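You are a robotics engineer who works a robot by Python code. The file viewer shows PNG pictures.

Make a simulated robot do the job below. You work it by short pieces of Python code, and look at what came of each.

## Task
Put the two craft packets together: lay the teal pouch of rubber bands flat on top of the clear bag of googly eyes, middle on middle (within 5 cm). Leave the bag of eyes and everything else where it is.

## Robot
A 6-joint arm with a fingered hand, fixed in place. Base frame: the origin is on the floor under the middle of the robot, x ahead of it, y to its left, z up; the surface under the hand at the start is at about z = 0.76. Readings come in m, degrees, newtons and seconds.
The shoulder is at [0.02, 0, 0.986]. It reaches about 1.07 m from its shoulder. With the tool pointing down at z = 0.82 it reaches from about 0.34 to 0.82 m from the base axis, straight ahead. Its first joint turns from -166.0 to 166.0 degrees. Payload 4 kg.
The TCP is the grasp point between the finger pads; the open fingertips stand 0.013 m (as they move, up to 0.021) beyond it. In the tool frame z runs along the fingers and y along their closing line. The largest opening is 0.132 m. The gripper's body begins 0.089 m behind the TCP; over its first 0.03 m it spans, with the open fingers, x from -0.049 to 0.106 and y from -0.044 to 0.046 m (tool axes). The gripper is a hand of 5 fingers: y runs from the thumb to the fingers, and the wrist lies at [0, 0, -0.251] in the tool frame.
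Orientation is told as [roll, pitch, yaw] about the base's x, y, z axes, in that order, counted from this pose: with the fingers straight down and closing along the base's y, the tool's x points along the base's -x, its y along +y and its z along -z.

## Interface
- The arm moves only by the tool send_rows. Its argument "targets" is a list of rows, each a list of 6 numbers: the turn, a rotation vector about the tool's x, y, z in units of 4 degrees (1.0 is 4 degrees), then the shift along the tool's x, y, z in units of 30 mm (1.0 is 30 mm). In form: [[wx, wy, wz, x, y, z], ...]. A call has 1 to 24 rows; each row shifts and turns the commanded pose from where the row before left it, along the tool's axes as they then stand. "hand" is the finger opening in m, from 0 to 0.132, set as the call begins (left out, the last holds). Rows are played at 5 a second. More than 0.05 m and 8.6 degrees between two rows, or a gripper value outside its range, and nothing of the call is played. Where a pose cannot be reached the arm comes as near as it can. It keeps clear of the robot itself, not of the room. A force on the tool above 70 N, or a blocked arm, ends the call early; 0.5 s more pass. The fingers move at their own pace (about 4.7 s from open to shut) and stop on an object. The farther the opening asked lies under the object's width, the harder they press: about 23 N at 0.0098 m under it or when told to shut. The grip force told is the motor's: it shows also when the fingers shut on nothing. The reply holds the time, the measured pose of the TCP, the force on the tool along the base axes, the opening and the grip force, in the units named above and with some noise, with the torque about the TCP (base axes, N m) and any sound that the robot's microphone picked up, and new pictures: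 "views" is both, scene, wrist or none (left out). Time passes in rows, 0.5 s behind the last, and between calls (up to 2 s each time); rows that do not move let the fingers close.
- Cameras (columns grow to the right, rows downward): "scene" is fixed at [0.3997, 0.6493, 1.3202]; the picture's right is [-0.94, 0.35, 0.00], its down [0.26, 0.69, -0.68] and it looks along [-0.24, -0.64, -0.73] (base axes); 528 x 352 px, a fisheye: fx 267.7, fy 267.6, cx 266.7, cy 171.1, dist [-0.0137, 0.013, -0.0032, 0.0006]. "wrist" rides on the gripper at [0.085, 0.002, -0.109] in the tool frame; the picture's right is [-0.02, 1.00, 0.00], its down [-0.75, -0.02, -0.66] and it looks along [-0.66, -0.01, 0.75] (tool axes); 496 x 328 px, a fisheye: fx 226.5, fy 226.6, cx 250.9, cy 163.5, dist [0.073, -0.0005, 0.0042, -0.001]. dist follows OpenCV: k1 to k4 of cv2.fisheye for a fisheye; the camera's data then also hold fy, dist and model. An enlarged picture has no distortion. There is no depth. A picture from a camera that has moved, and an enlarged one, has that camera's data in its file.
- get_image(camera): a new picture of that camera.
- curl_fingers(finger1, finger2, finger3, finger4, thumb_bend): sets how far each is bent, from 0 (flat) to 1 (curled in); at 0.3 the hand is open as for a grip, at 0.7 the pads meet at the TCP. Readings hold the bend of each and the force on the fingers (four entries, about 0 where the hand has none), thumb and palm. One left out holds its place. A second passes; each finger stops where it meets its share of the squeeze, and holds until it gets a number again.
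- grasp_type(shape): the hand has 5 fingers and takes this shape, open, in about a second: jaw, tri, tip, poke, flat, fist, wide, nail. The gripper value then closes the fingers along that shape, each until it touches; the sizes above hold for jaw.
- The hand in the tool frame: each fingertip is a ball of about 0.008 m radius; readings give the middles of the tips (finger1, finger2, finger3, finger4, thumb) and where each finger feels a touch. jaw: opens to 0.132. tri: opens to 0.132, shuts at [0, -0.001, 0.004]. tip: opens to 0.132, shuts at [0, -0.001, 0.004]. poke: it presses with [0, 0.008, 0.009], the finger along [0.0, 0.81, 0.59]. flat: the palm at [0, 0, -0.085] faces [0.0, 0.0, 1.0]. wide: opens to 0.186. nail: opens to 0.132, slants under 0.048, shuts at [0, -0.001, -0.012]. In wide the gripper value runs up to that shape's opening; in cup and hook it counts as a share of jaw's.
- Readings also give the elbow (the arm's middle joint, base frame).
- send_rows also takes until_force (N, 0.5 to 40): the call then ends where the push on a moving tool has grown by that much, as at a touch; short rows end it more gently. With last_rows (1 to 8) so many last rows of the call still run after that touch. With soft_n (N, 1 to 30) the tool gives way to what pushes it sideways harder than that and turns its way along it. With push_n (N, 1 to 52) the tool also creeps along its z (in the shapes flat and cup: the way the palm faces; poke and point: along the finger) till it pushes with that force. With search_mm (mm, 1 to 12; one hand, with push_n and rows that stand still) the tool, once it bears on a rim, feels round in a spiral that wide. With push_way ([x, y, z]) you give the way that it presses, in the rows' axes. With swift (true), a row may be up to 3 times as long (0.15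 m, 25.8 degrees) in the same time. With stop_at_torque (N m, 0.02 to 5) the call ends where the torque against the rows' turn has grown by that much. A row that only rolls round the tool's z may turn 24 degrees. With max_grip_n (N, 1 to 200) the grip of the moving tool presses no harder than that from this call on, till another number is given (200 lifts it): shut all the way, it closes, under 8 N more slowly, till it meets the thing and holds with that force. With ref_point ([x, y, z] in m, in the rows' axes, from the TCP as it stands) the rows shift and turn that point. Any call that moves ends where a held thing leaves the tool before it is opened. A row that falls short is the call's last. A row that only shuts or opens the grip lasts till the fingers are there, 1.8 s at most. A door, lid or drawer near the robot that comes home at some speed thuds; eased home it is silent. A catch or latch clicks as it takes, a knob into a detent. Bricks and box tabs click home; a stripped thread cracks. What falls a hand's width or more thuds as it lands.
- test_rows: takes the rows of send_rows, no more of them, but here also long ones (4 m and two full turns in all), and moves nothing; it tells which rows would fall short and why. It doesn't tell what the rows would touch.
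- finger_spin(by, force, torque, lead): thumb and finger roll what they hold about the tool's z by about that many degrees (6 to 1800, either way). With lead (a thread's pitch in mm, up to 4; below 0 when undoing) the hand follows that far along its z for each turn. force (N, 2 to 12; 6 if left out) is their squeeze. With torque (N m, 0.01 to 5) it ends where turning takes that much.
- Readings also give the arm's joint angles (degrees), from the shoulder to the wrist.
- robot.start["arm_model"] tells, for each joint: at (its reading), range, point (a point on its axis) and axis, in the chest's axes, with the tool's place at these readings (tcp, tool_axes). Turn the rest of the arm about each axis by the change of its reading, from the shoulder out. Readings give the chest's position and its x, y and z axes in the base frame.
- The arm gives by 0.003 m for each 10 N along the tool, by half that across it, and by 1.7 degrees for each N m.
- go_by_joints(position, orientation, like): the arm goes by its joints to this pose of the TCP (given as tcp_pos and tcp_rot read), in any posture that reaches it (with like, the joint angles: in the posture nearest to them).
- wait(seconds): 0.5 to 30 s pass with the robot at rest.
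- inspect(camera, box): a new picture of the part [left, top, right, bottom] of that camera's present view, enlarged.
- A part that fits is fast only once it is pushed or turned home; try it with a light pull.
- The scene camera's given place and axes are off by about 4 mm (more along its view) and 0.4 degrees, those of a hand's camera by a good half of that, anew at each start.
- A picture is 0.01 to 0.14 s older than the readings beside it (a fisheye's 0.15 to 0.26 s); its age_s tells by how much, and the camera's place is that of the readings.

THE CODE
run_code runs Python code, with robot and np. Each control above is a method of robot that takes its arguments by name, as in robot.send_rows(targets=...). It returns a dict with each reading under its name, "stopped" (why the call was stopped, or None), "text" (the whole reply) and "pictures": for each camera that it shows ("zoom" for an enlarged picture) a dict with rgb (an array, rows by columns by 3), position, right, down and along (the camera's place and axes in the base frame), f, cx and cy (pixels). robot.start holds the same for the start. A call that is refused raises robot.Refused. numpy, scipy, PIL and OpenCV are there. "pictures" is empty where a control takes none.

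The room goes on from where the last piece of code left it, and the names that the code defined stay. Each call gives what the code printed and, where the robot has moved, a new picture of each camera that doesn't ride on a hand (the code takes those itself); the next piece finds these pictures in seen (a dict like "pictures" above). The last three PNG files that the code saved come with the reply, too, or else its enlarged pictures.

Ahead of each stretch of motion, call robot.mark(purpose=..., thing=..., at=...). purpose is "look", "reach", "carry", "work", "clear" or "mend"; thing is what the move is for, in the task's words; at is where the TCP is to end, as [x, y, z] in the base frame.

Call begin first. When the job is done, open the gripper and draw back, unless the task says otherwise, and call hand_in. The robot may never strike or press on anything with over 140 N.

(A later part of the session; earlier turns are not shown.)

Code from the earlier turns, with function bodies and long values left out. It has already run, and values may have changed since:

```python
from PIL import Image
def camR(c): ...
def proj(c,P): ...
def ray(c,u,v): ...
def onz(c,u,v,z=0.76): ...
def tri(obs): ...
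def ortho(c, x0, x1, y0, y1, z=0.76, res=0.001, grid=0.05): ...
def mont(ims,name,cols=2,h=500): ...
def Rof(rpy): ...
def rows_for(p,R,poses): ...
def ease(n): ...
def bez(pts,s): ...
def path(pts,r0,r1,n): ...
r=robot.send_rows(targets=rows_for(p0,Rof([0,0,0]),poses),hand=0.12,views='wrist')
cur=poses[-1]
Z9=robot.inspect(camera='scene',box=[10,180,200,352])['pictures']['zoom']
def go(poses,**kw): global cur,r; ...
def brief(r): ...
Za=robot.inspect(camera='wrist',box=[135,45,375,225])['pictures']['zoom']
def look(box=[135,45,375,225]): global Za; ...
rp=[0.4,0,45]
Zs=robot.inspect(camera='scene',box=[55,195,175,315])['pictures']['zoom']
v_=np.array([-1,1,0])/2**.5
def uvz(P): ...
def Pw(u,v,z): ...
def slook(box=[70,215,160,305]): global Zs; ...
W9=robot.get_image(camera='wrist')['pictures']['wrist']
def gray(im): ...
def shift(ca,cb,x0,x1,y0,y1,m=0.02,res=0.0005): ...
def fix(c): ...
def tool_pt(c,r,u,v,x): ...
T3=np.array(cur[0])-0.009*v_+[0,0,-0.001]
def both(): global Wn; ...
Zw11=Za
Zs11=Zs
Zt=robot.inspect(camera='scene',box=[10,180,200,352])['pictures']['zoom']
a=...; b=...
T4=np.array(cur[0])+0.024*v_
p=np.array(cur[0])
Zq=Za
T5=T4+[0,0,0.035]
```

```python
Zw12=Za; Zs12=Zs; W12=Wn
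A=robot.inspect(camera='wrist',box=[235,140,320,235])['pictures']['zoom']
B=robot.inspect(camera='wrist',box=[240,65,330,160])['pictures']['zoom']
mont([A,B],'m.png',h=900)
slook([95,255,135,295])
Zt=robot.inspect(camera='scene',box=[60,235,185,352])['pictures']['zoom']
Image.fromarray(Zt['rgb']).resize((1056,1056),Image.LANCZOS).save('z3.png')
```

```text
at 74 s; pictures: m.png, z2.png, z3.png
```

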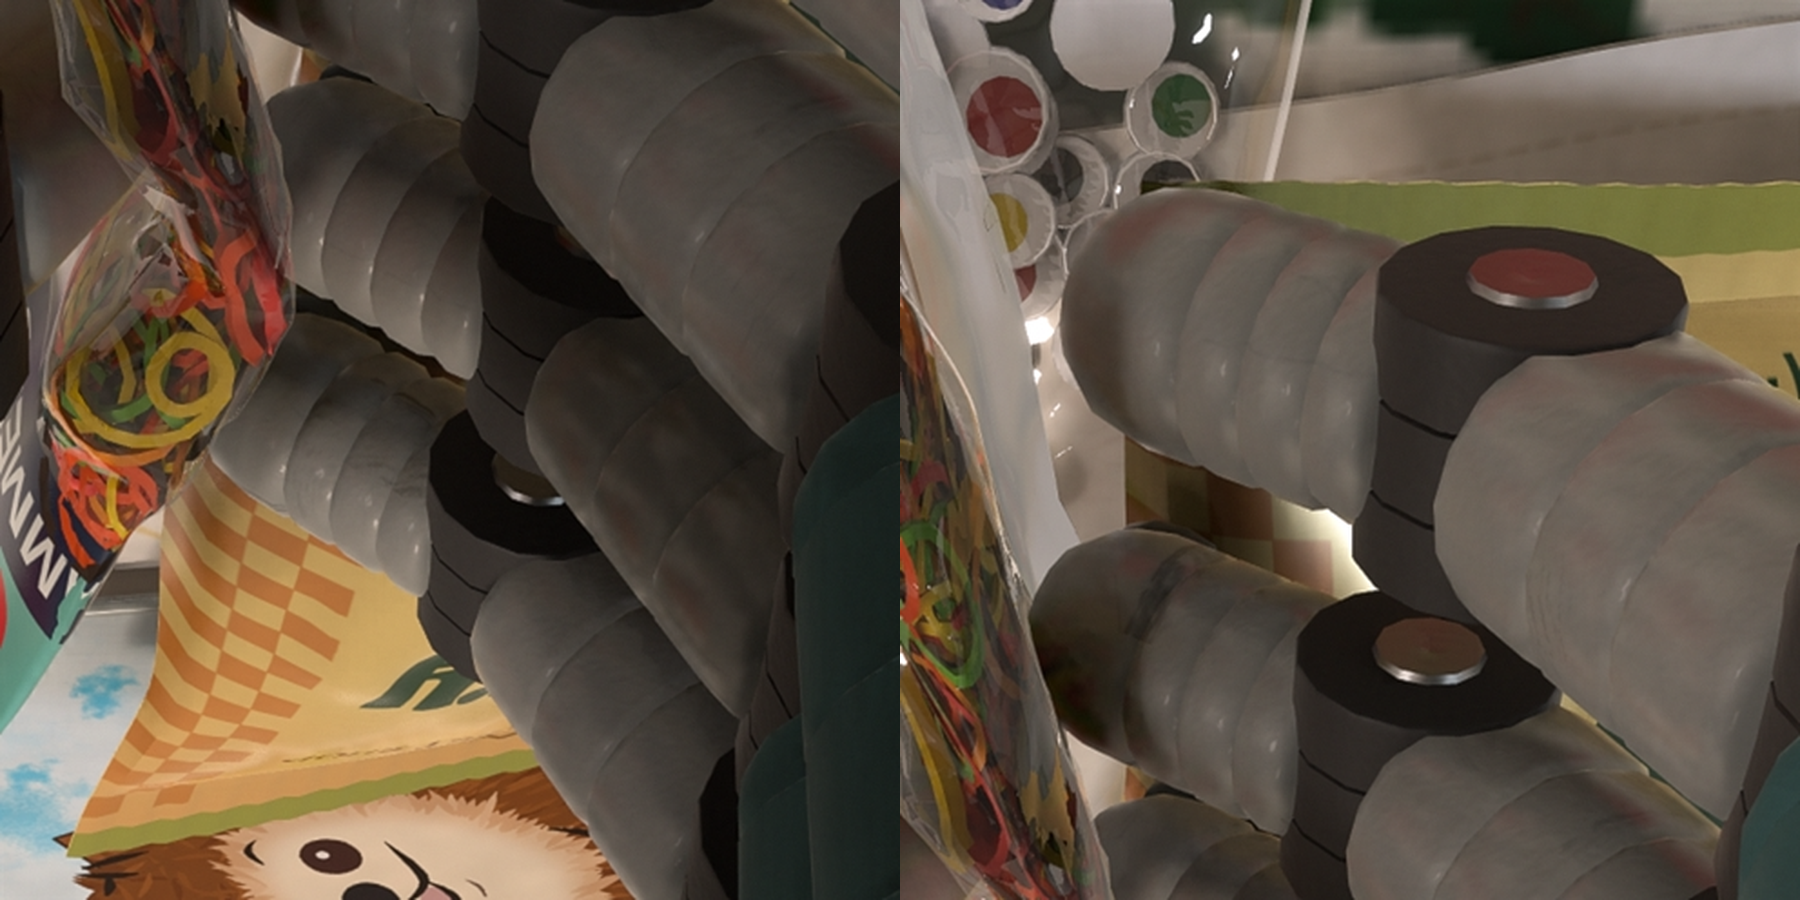

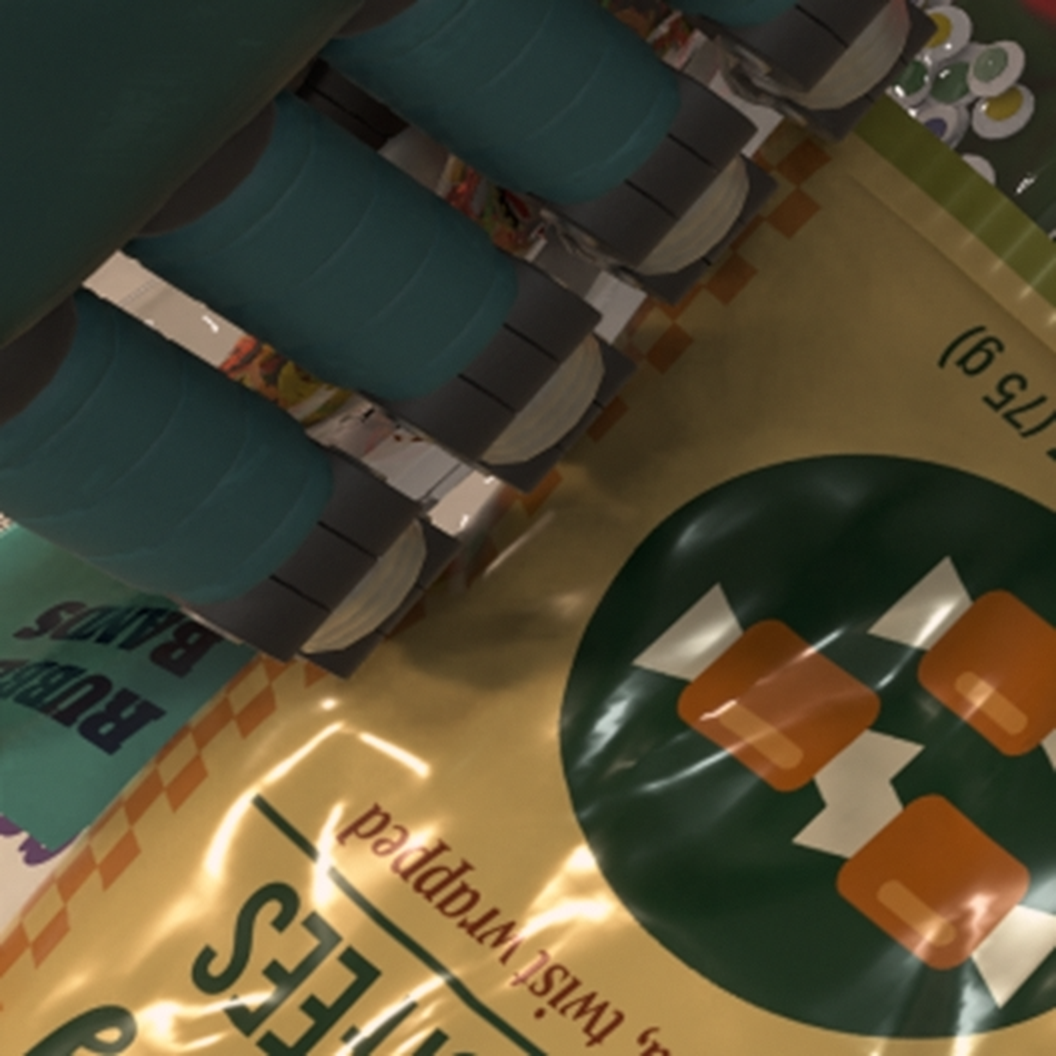

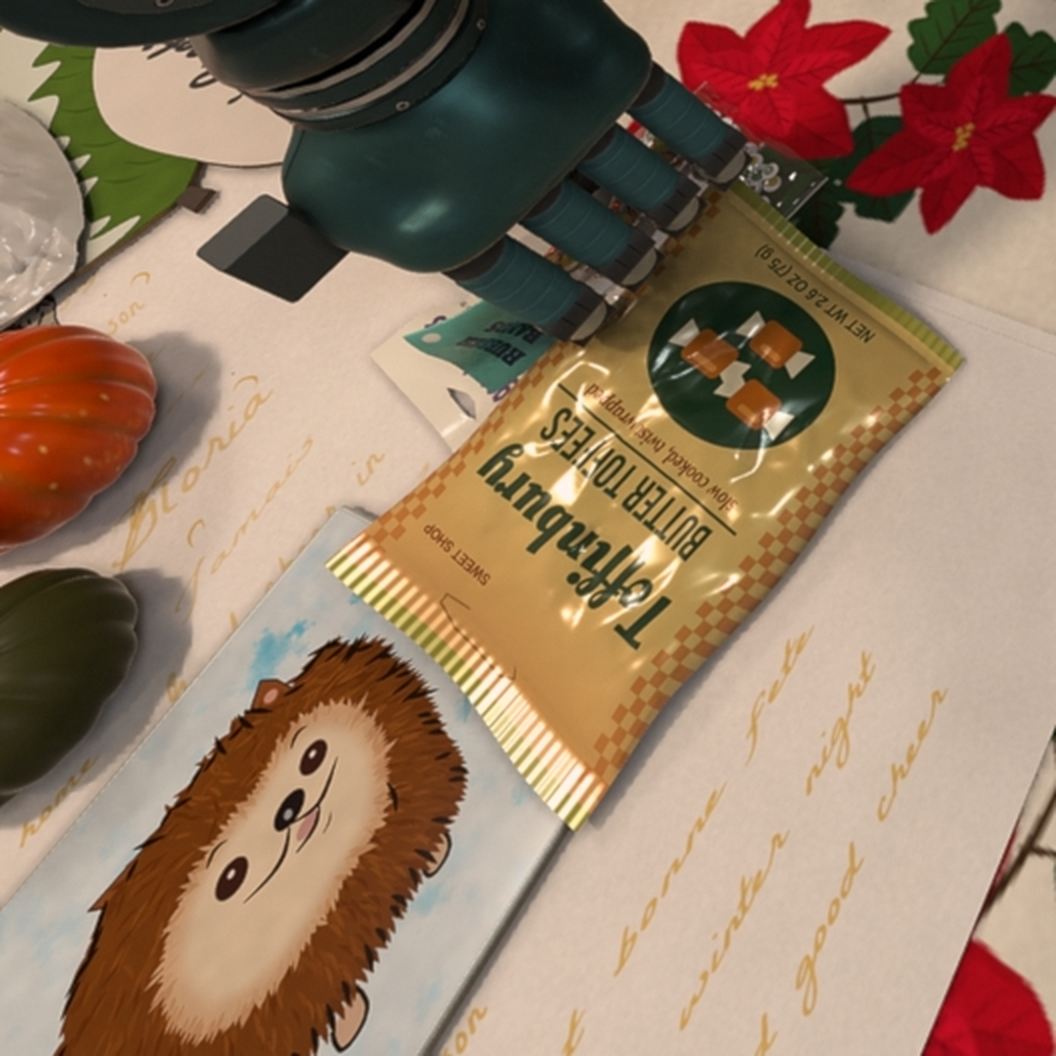

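```python
def cmp_ortho(name='m.png'):
    global Zt
    Zt=robot.inspect(camera='scene',box=[55,225,190,352])['pictures']['zoom']
    a=ortho(fix(Z9),0.48,0.86,0.2,0.58,res=0.0005); b=ortho(fix(Zt),0.48,0.86,0.2,0.58,res=0.0005)
    mont([a,b],name,h=760)
cmp_ortho()
Wn=robot.get_image(camera='wrist')['pictures']['wrist']
Image.fromarray(Wn['rgb']).resize((1488,984),Image.LANCZOS).save('w1.png')
print(uvz(cur[0]))
```

```text
[-0.017  0.035  0.062]
at 77 s; pictures: m.png, w1.png
```

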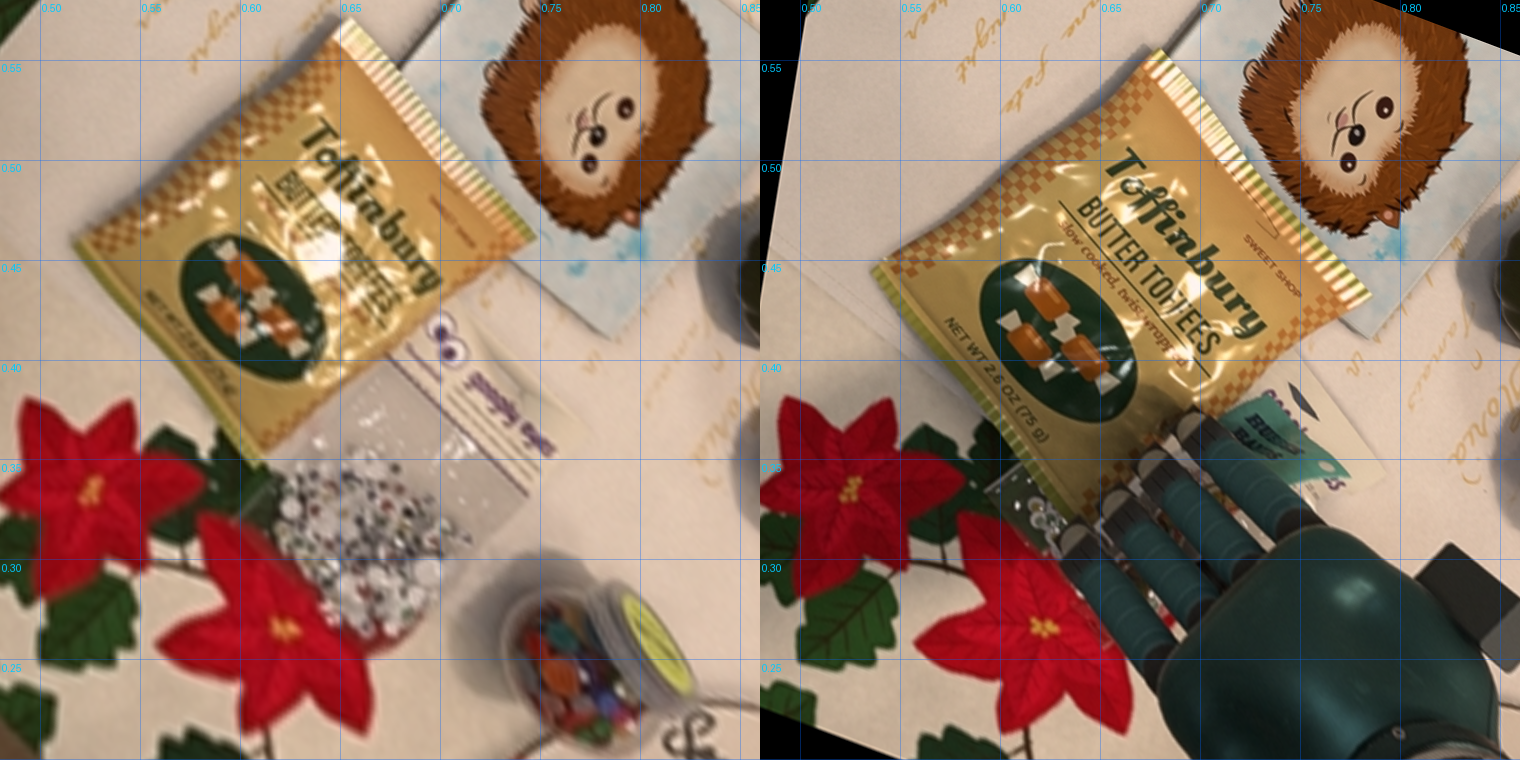

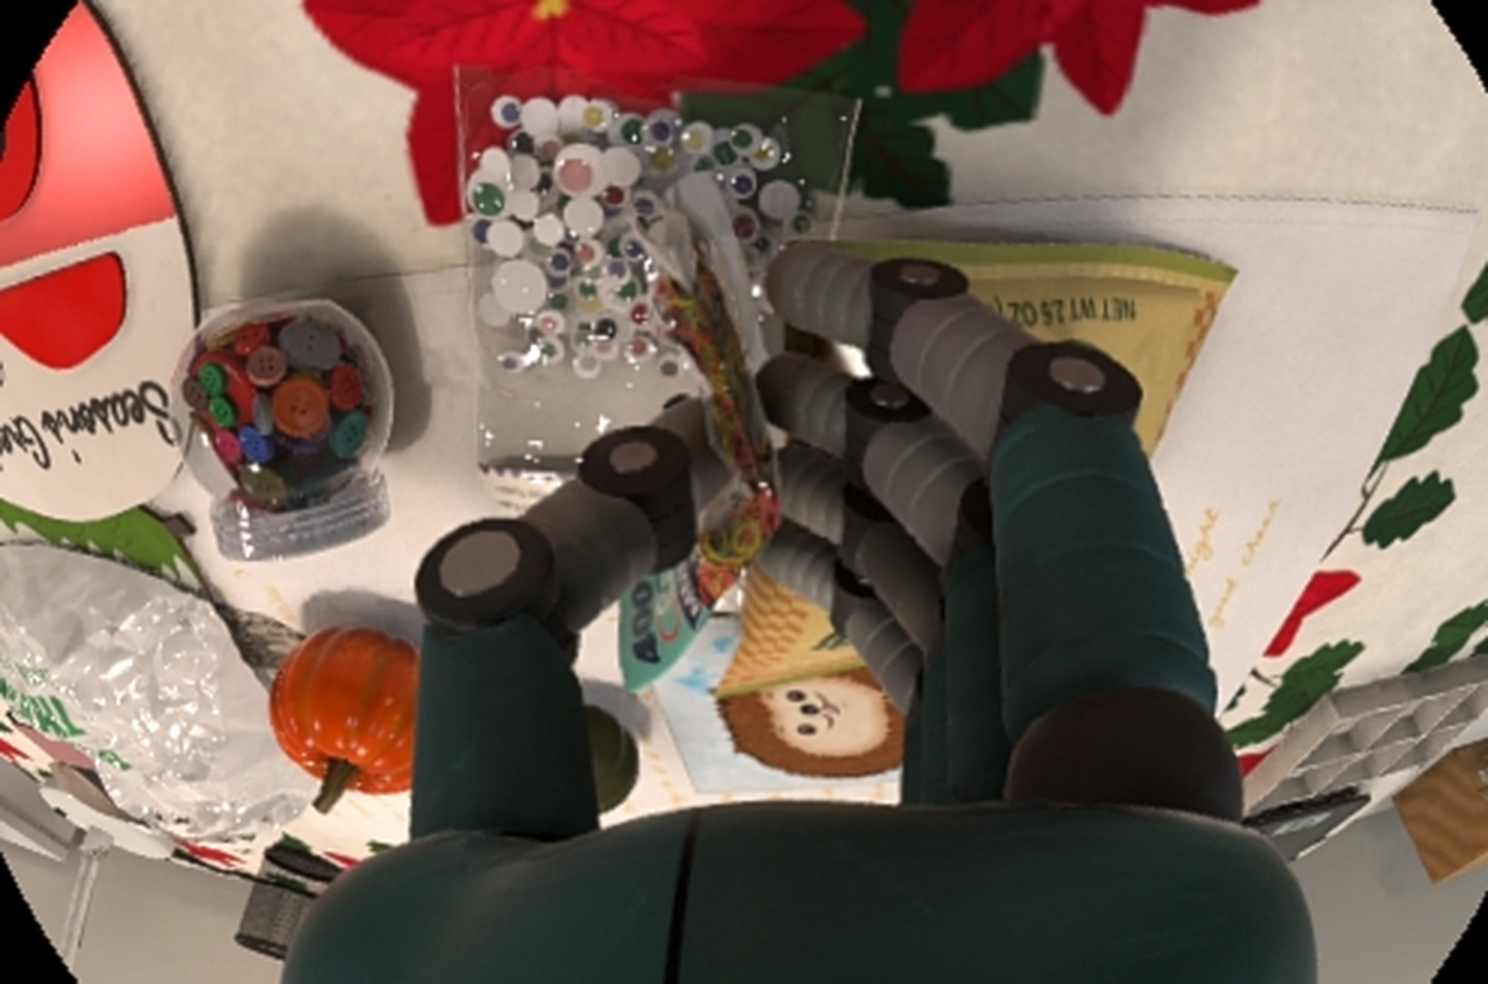

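```python
robot.mark(purpose='mend',thing='toffee bag caught on the little finger',at=[float(x) for x in cur[0]])
r=robot.curl_fingers(finger2=0.71,finger3=0.71,finger4=0.5); print(r['text'])
Wn=robot.get_image(camera='wrist')['pictures']['wrist']
Image.fromarray(Wn['rgb']).resize((1488,984),Image.LANCZOS).save('w1.png')
cmp_ortho()
Image.fromarray(Zt['rgb']).resize((1056,1056),Image.LANCZOS).save('z3.png')
```

```text
time_s: 78.5
tcp_pos: [0.6523, 0.3578, 0.8213]
tcp_rot: [0.3, 0.0, 45.3]
wrist_force: [0.0, -1.0, 0.2]
mean force: [0.19, -0.06, -0.7]
ft_torque: [-0.04, 0.02, -0.02]
opening: 0.0263
gripper_force: 0.1
shape: fingers
bend: [0.69, 0.7, 0.69, 0.66, 0.69]
finger forces: [0.0, 0.1, 0.0, 0.0, 0.0, 0.0]
fingertips: [[0.0359, 0.0092, 0.0054], [0.0121, 0.0067, 0.0055], [-0.0118, 0.0085, 0.005], [-0.0354, 0.0157, 0.0053], [0.0002, -0.0128, 0.003]]
joint angles: [-29.3, 54.9, 0.0, 64.6, -0.8, 60.5, -105.2]
elbow: [0.3653, 0.1923, 1.2129]
chest position: [0.0004, -0.0005, 0.9865]
chest axes: [[1.0, 0.0, 0.0], [0.0, 1.0, 0.0], [0.0, 0.0, 1.0]]
at 80 s; pictures: scene, w1.png, m.png, z3.png
```

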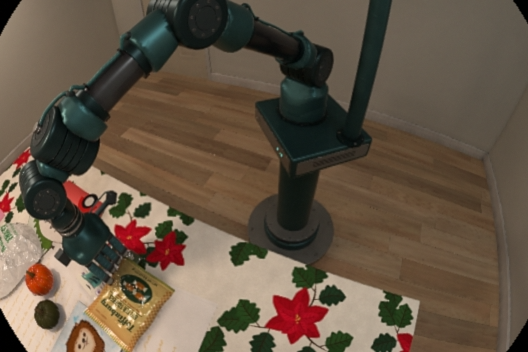

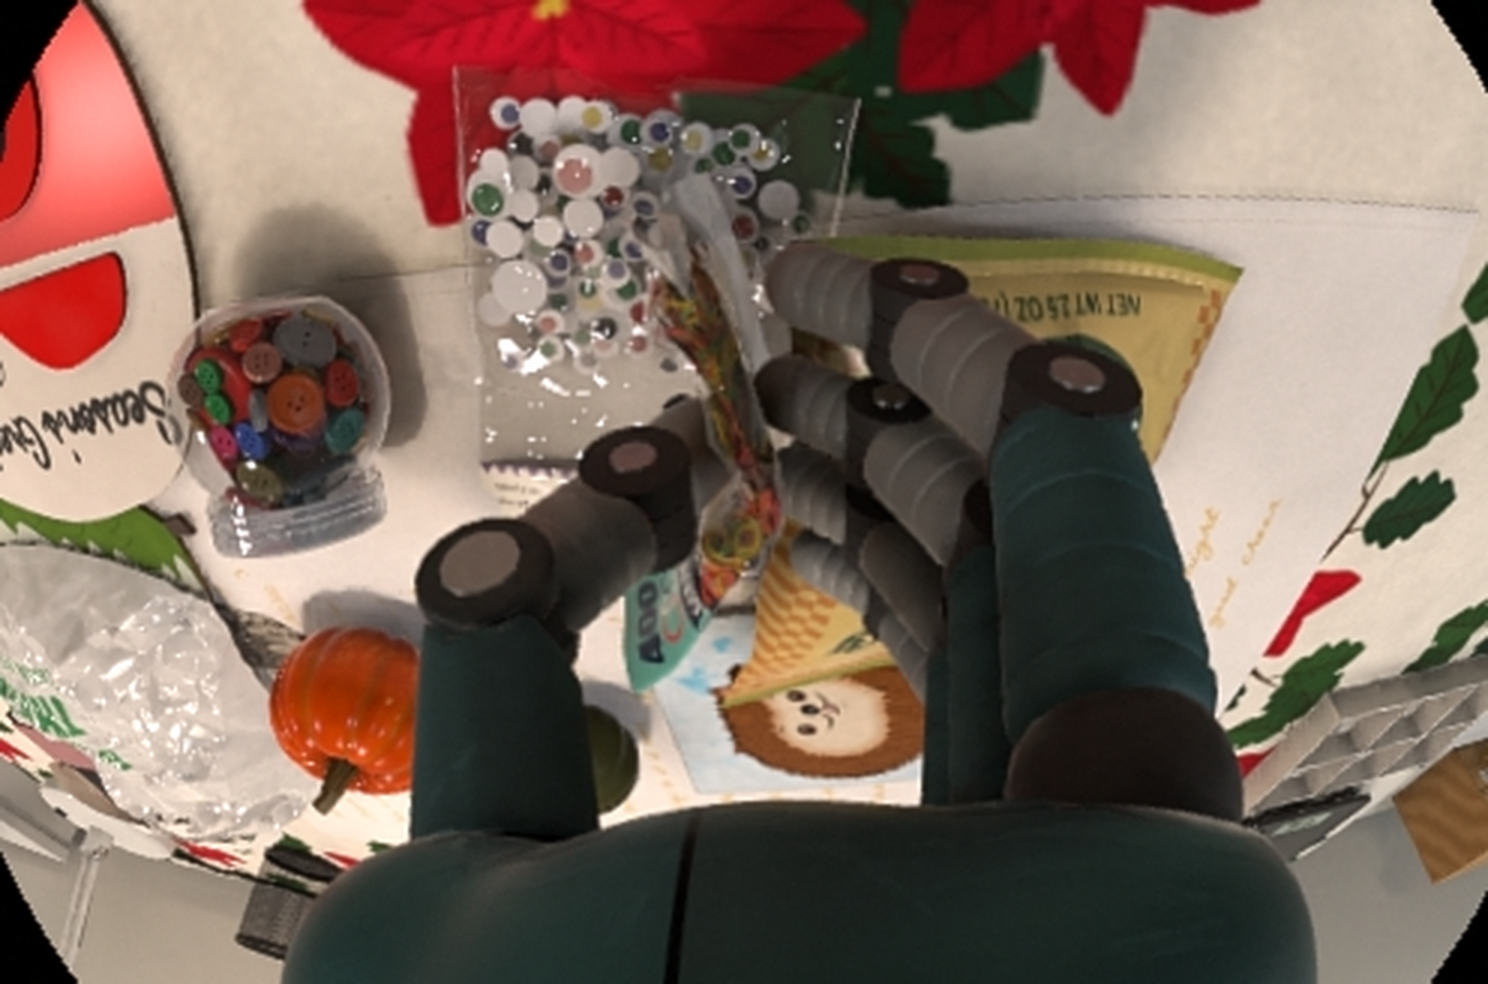

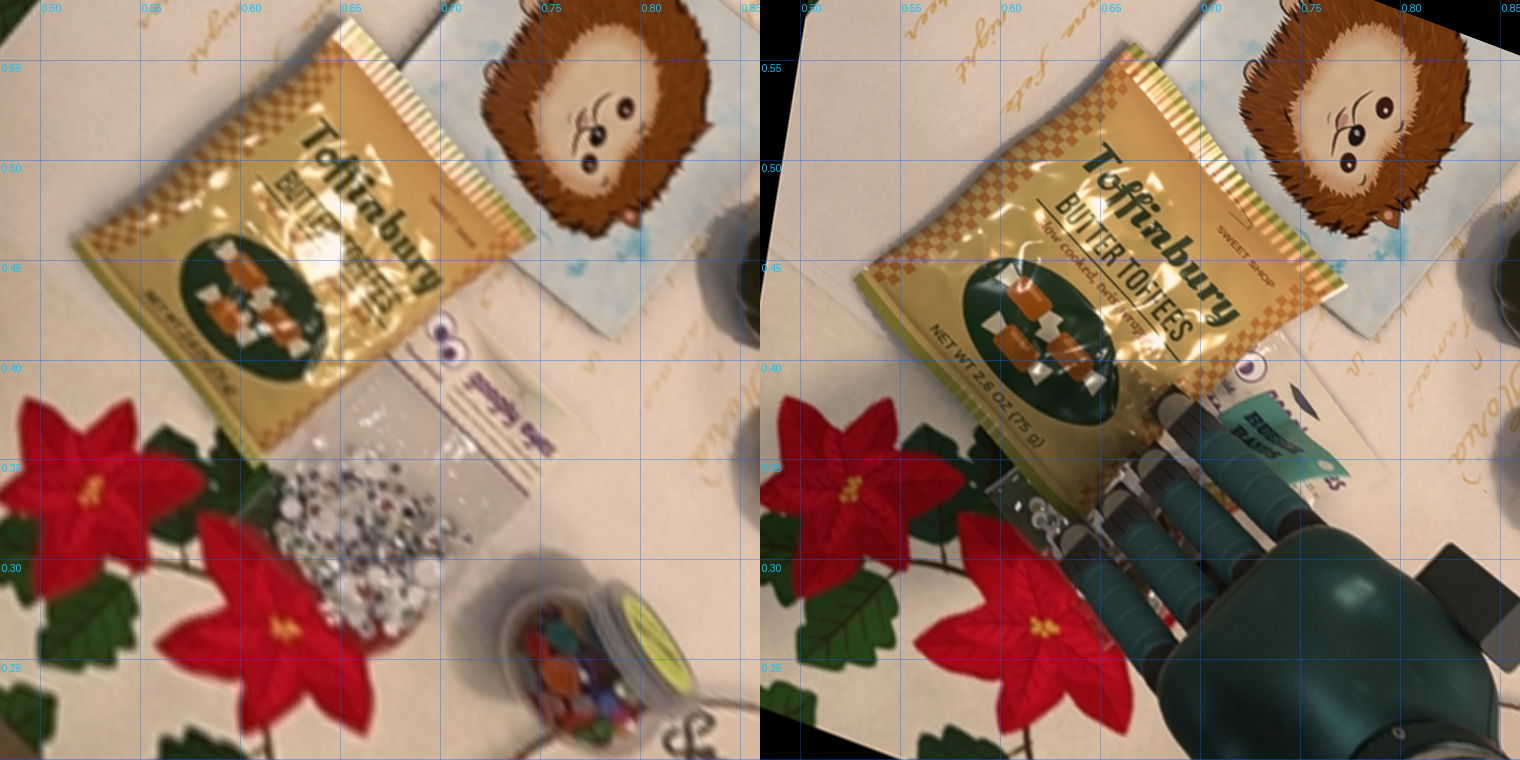

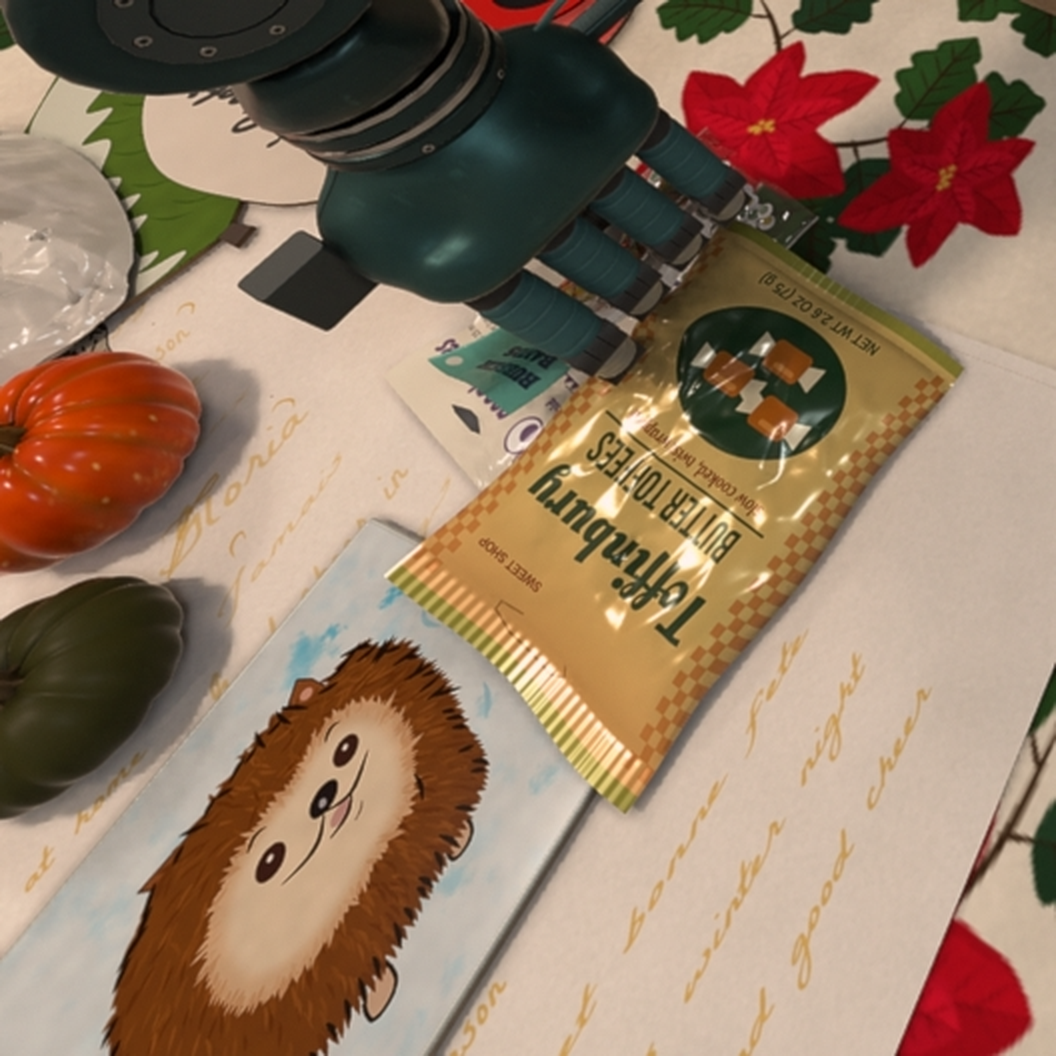

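```python
r=robot.wait(seconds=0.5); brief(r); print(r['bend'])
Wn=robot.get_image(camera='wrist')['pictures']['wrist']
Image.fromarray(Wn['rgb']).resize((1488,984),Image.LANCZOS).save('w1.png')
look([215,70,375,230])
slook([85,245,150,310])
```

```text
stopped None
tcp_pos [0.6522, 0.3579, 0.8214]
tcp_rot [0.3, 0.0, 45.3]
wrist_force [-0.4, -0.6, -0.7]
ft_torque [-0.05, 0.05, 0.01]
opening 0.0264
gripper_force 0.1
finger forces [0.0, 0.1, 0.1, 0.1, 0.0, 0.0]
fingertips [[0.0359, 0.0092, 0.0054], [0.0121, 0.0067, 0.0055], [-0.0128, 0.0085, 0.0051], [-0.0352, 0.0402, 0.0046], [0.0002, -0.0128, 0.003]]
[0.69, 0.7, 0.7, 0.5, 0.69]
at 85 s; pictures: scene, w1.png, z1.png, z2.png
```

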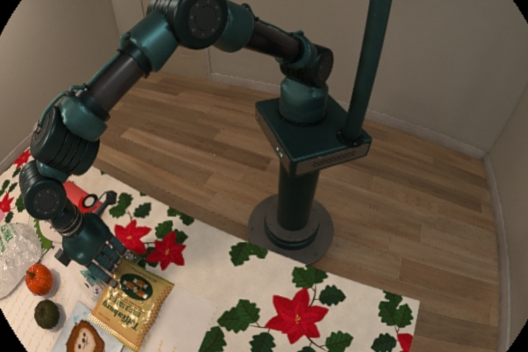

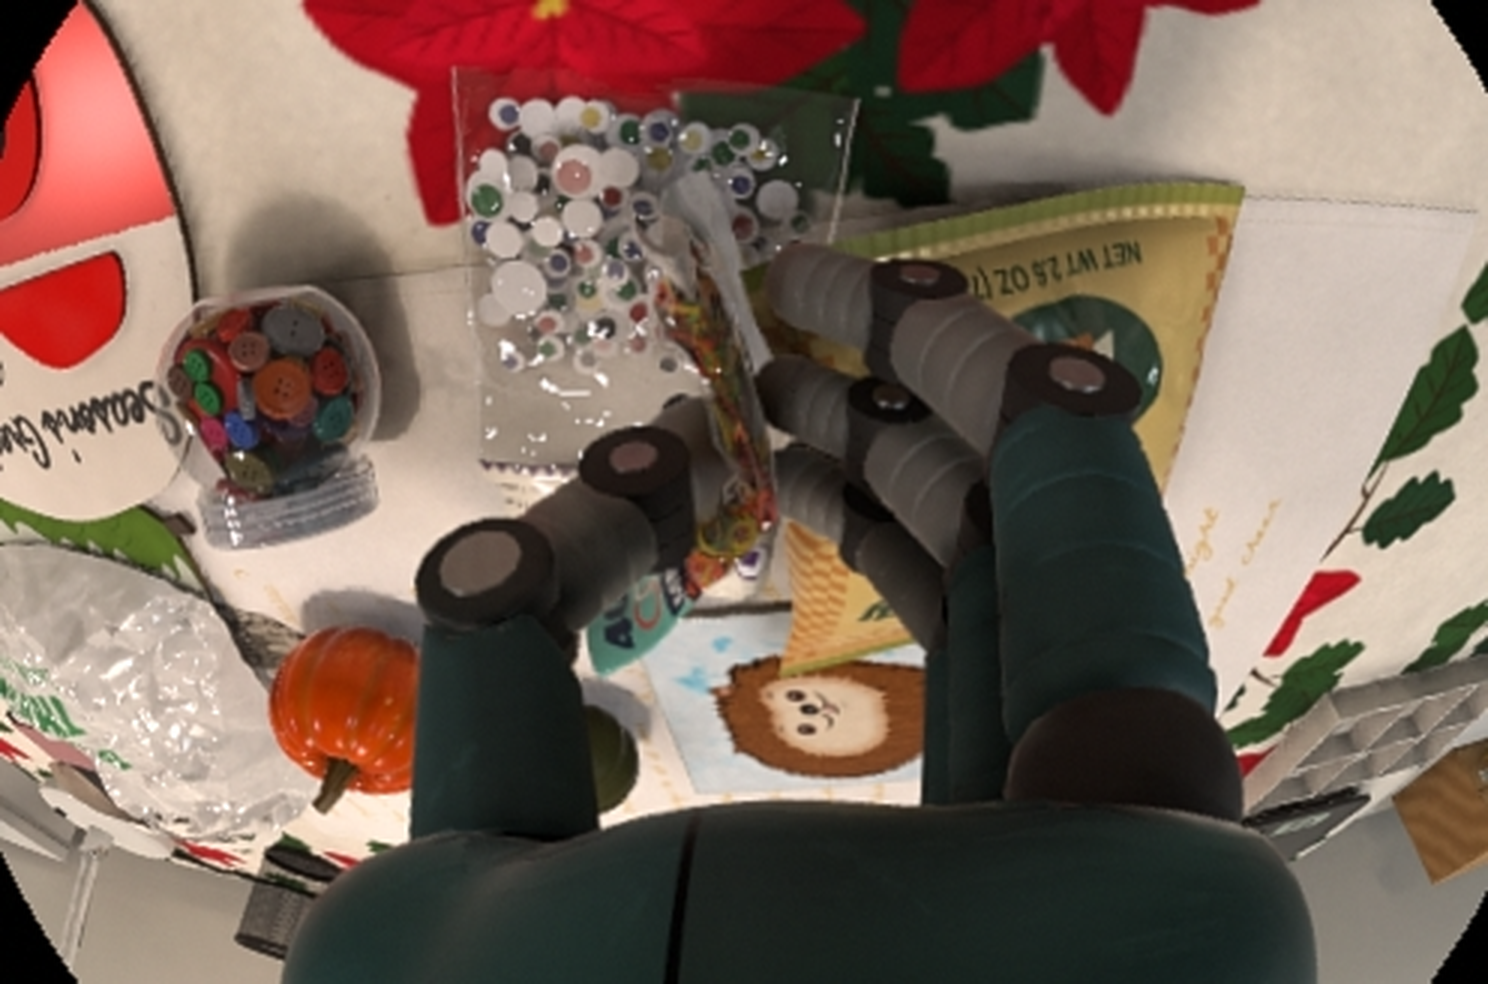

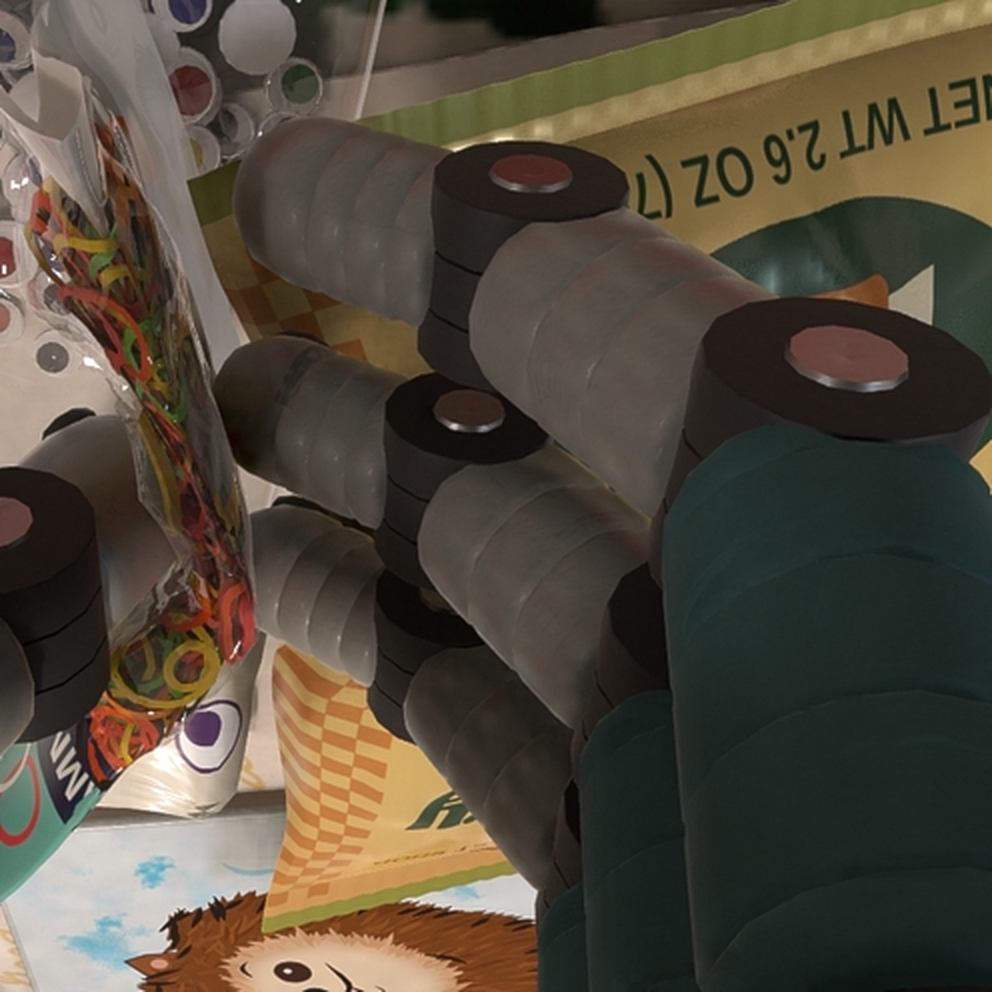

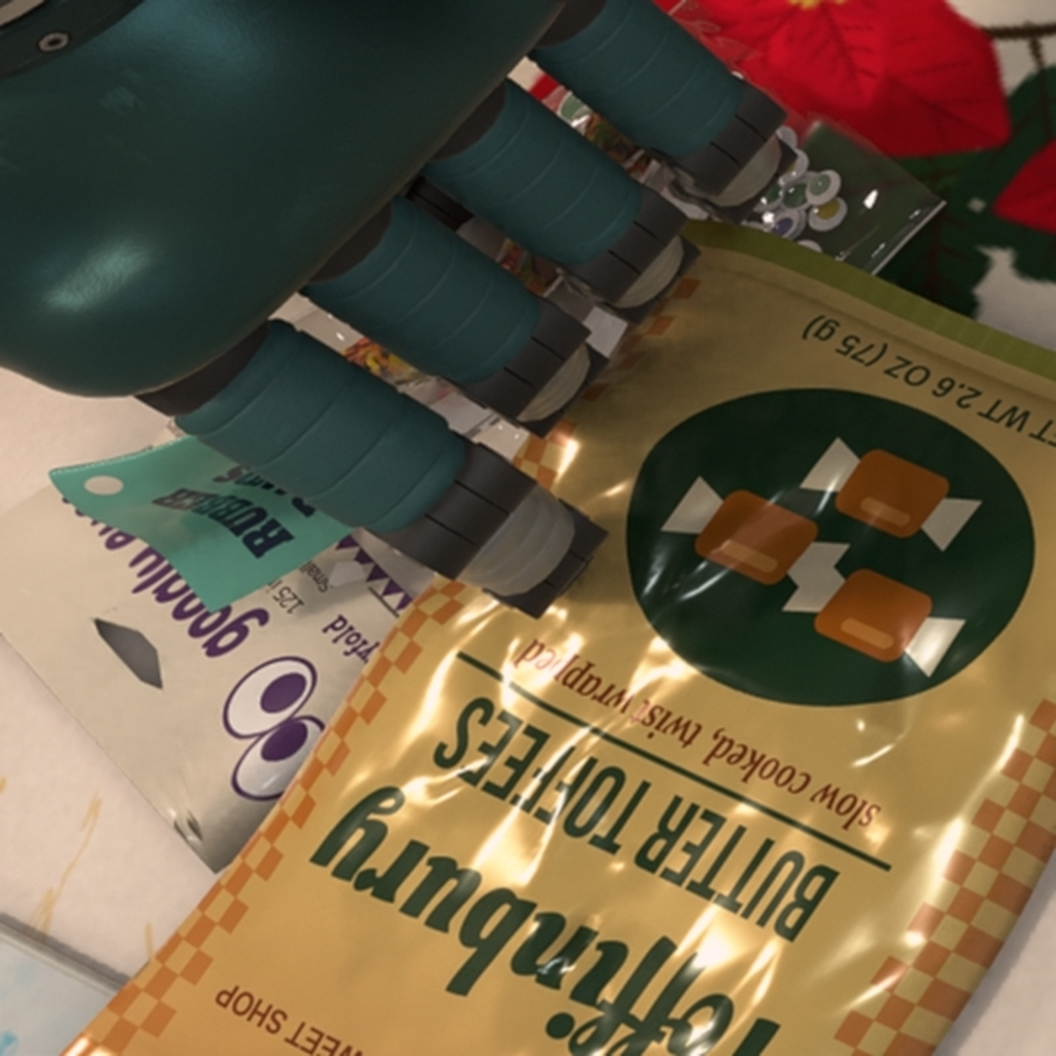

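```python
p=np.array(cur[0]); T6=p+0.033*v_+[0,0,-0.003]; r6=[40,0,45]
poses=path([p,T6],rp,r6,11)
t=robot.test_rows(targets=rows_for(p,cur[1],poses)); print(t['text'])
if 'every row is in reach' in t['text']:
    robot.mark(purpose='mend',thing='toffee bag caught on a fingertip',at=[float(x) for x in T6])
    go(poses,hand=0.0,max_grip_n=8,views='wrist'); print(r['text'])
    Wn=r['pictures']['wrist']
    Image.fromarray(Wn['rgb']).resize((1488,984),Image.LANCZOS).save('w1.png')
    cmp_ortho(); slook([85,245,150,310])
```

```text
would fall short: row 7, 8, 9 (row 7: the arm can't take that pose from this posture; short by 0.004 m and 5.0 degrees; no clear posture reaches the last pose from here; it does with the tool turned by [-11.0, -11.0, 0.0] degrees about the base axes)
fingertips at the last pose, as now bent (base frame): [[0.596, 0.363, 0.821], [0.614, 0.378, 0.819], [0.63, 0.396, 0.82], [0.628, 0.43, 0.841], [0.633, 0.375, 0.809]]
at 87 s; pictures: scene
```

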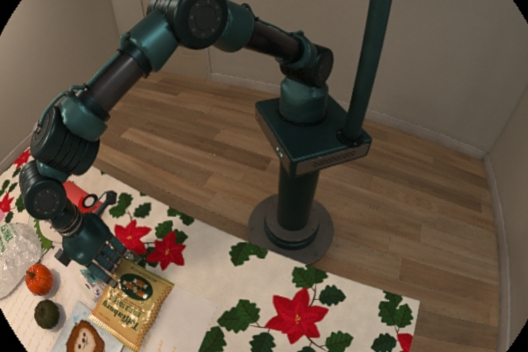

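```python
for r6 in ([36,-8,45],[24,0,45],[20,0,45]):
    poses=path([p,T6],rp,r6,9)
    t=robot.test_rows(targets=rows_for(p,cur[1],poses)); print(r6,t['text'][:200])
    if 'every row is in reach' in t['text']:
        robot.mark(purpose='mend',thing='toffee bag caught on a fingertip',at=[float(x) for x in T6])
        go(poses,hand=0.0,max_grip_n=8,views='wrist'); print(r['text'])
        Wn=r['pictures']['wrist']
        Image.fromarray(Wn['rgb']).resize((1488,984),Image.LANCZOS).save('w1.png')
        cmp_ortho(); slook([85,245,150,310])
        break
```

```text
[36, -8, 45] every row is in reach
fingertips at the last pose, as now bent (base frame): [[0.596, 0.364, 0.815], [0.613, 0.379, 0.817], [0.63, 0.396, 0.821], [0.625, 0.429, 0.843], [0.635, 0.376, 0.809]]
time_s: 92.0
tcp_pos: [0.6281, 0.3785, 0.819]
tcp_rot: [34.7, -8.0, 44.9]
wrist_force: [0.2, -0.2, -0.5]
ft_torque: [-0.02, 0.0, 0.03]
opening: 0.0001
gripper_force: 0.0
shape: jaw
bend: [0.73, 0.71, 0.71, 0.69, 0.69]
finger forces: [0.1, 0.0, 0.0, 0.0, 0.0, 0.0]
fingertips: [[0.0347, -0.0003, 0.0047], [0.0116, 0.0039, 0.0075], [-0.0119, 0.0044, 0.0075], [-0.0345, 0.0099, 0.0061], [0.0002, -0.0151, 0.0041]]
joint angles: [-14.0, 72.1, 0.0, 38.4, -79.1, 56.2, -50.4]
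elbow: [0.4523, 0.1121, 1.0865]
joints allow a turn about the tool's z of: [220.0, -120.0]
chest position: [0.0004, -0.0005, 0.9865]
chest axes: [[1.0, 0.0, 0.0], [0.0, 1.0, 0.0], [0.0, 0.0, 1.0]]
at 94 s; pictures: scene, w1.png, m.png, z2.png
```

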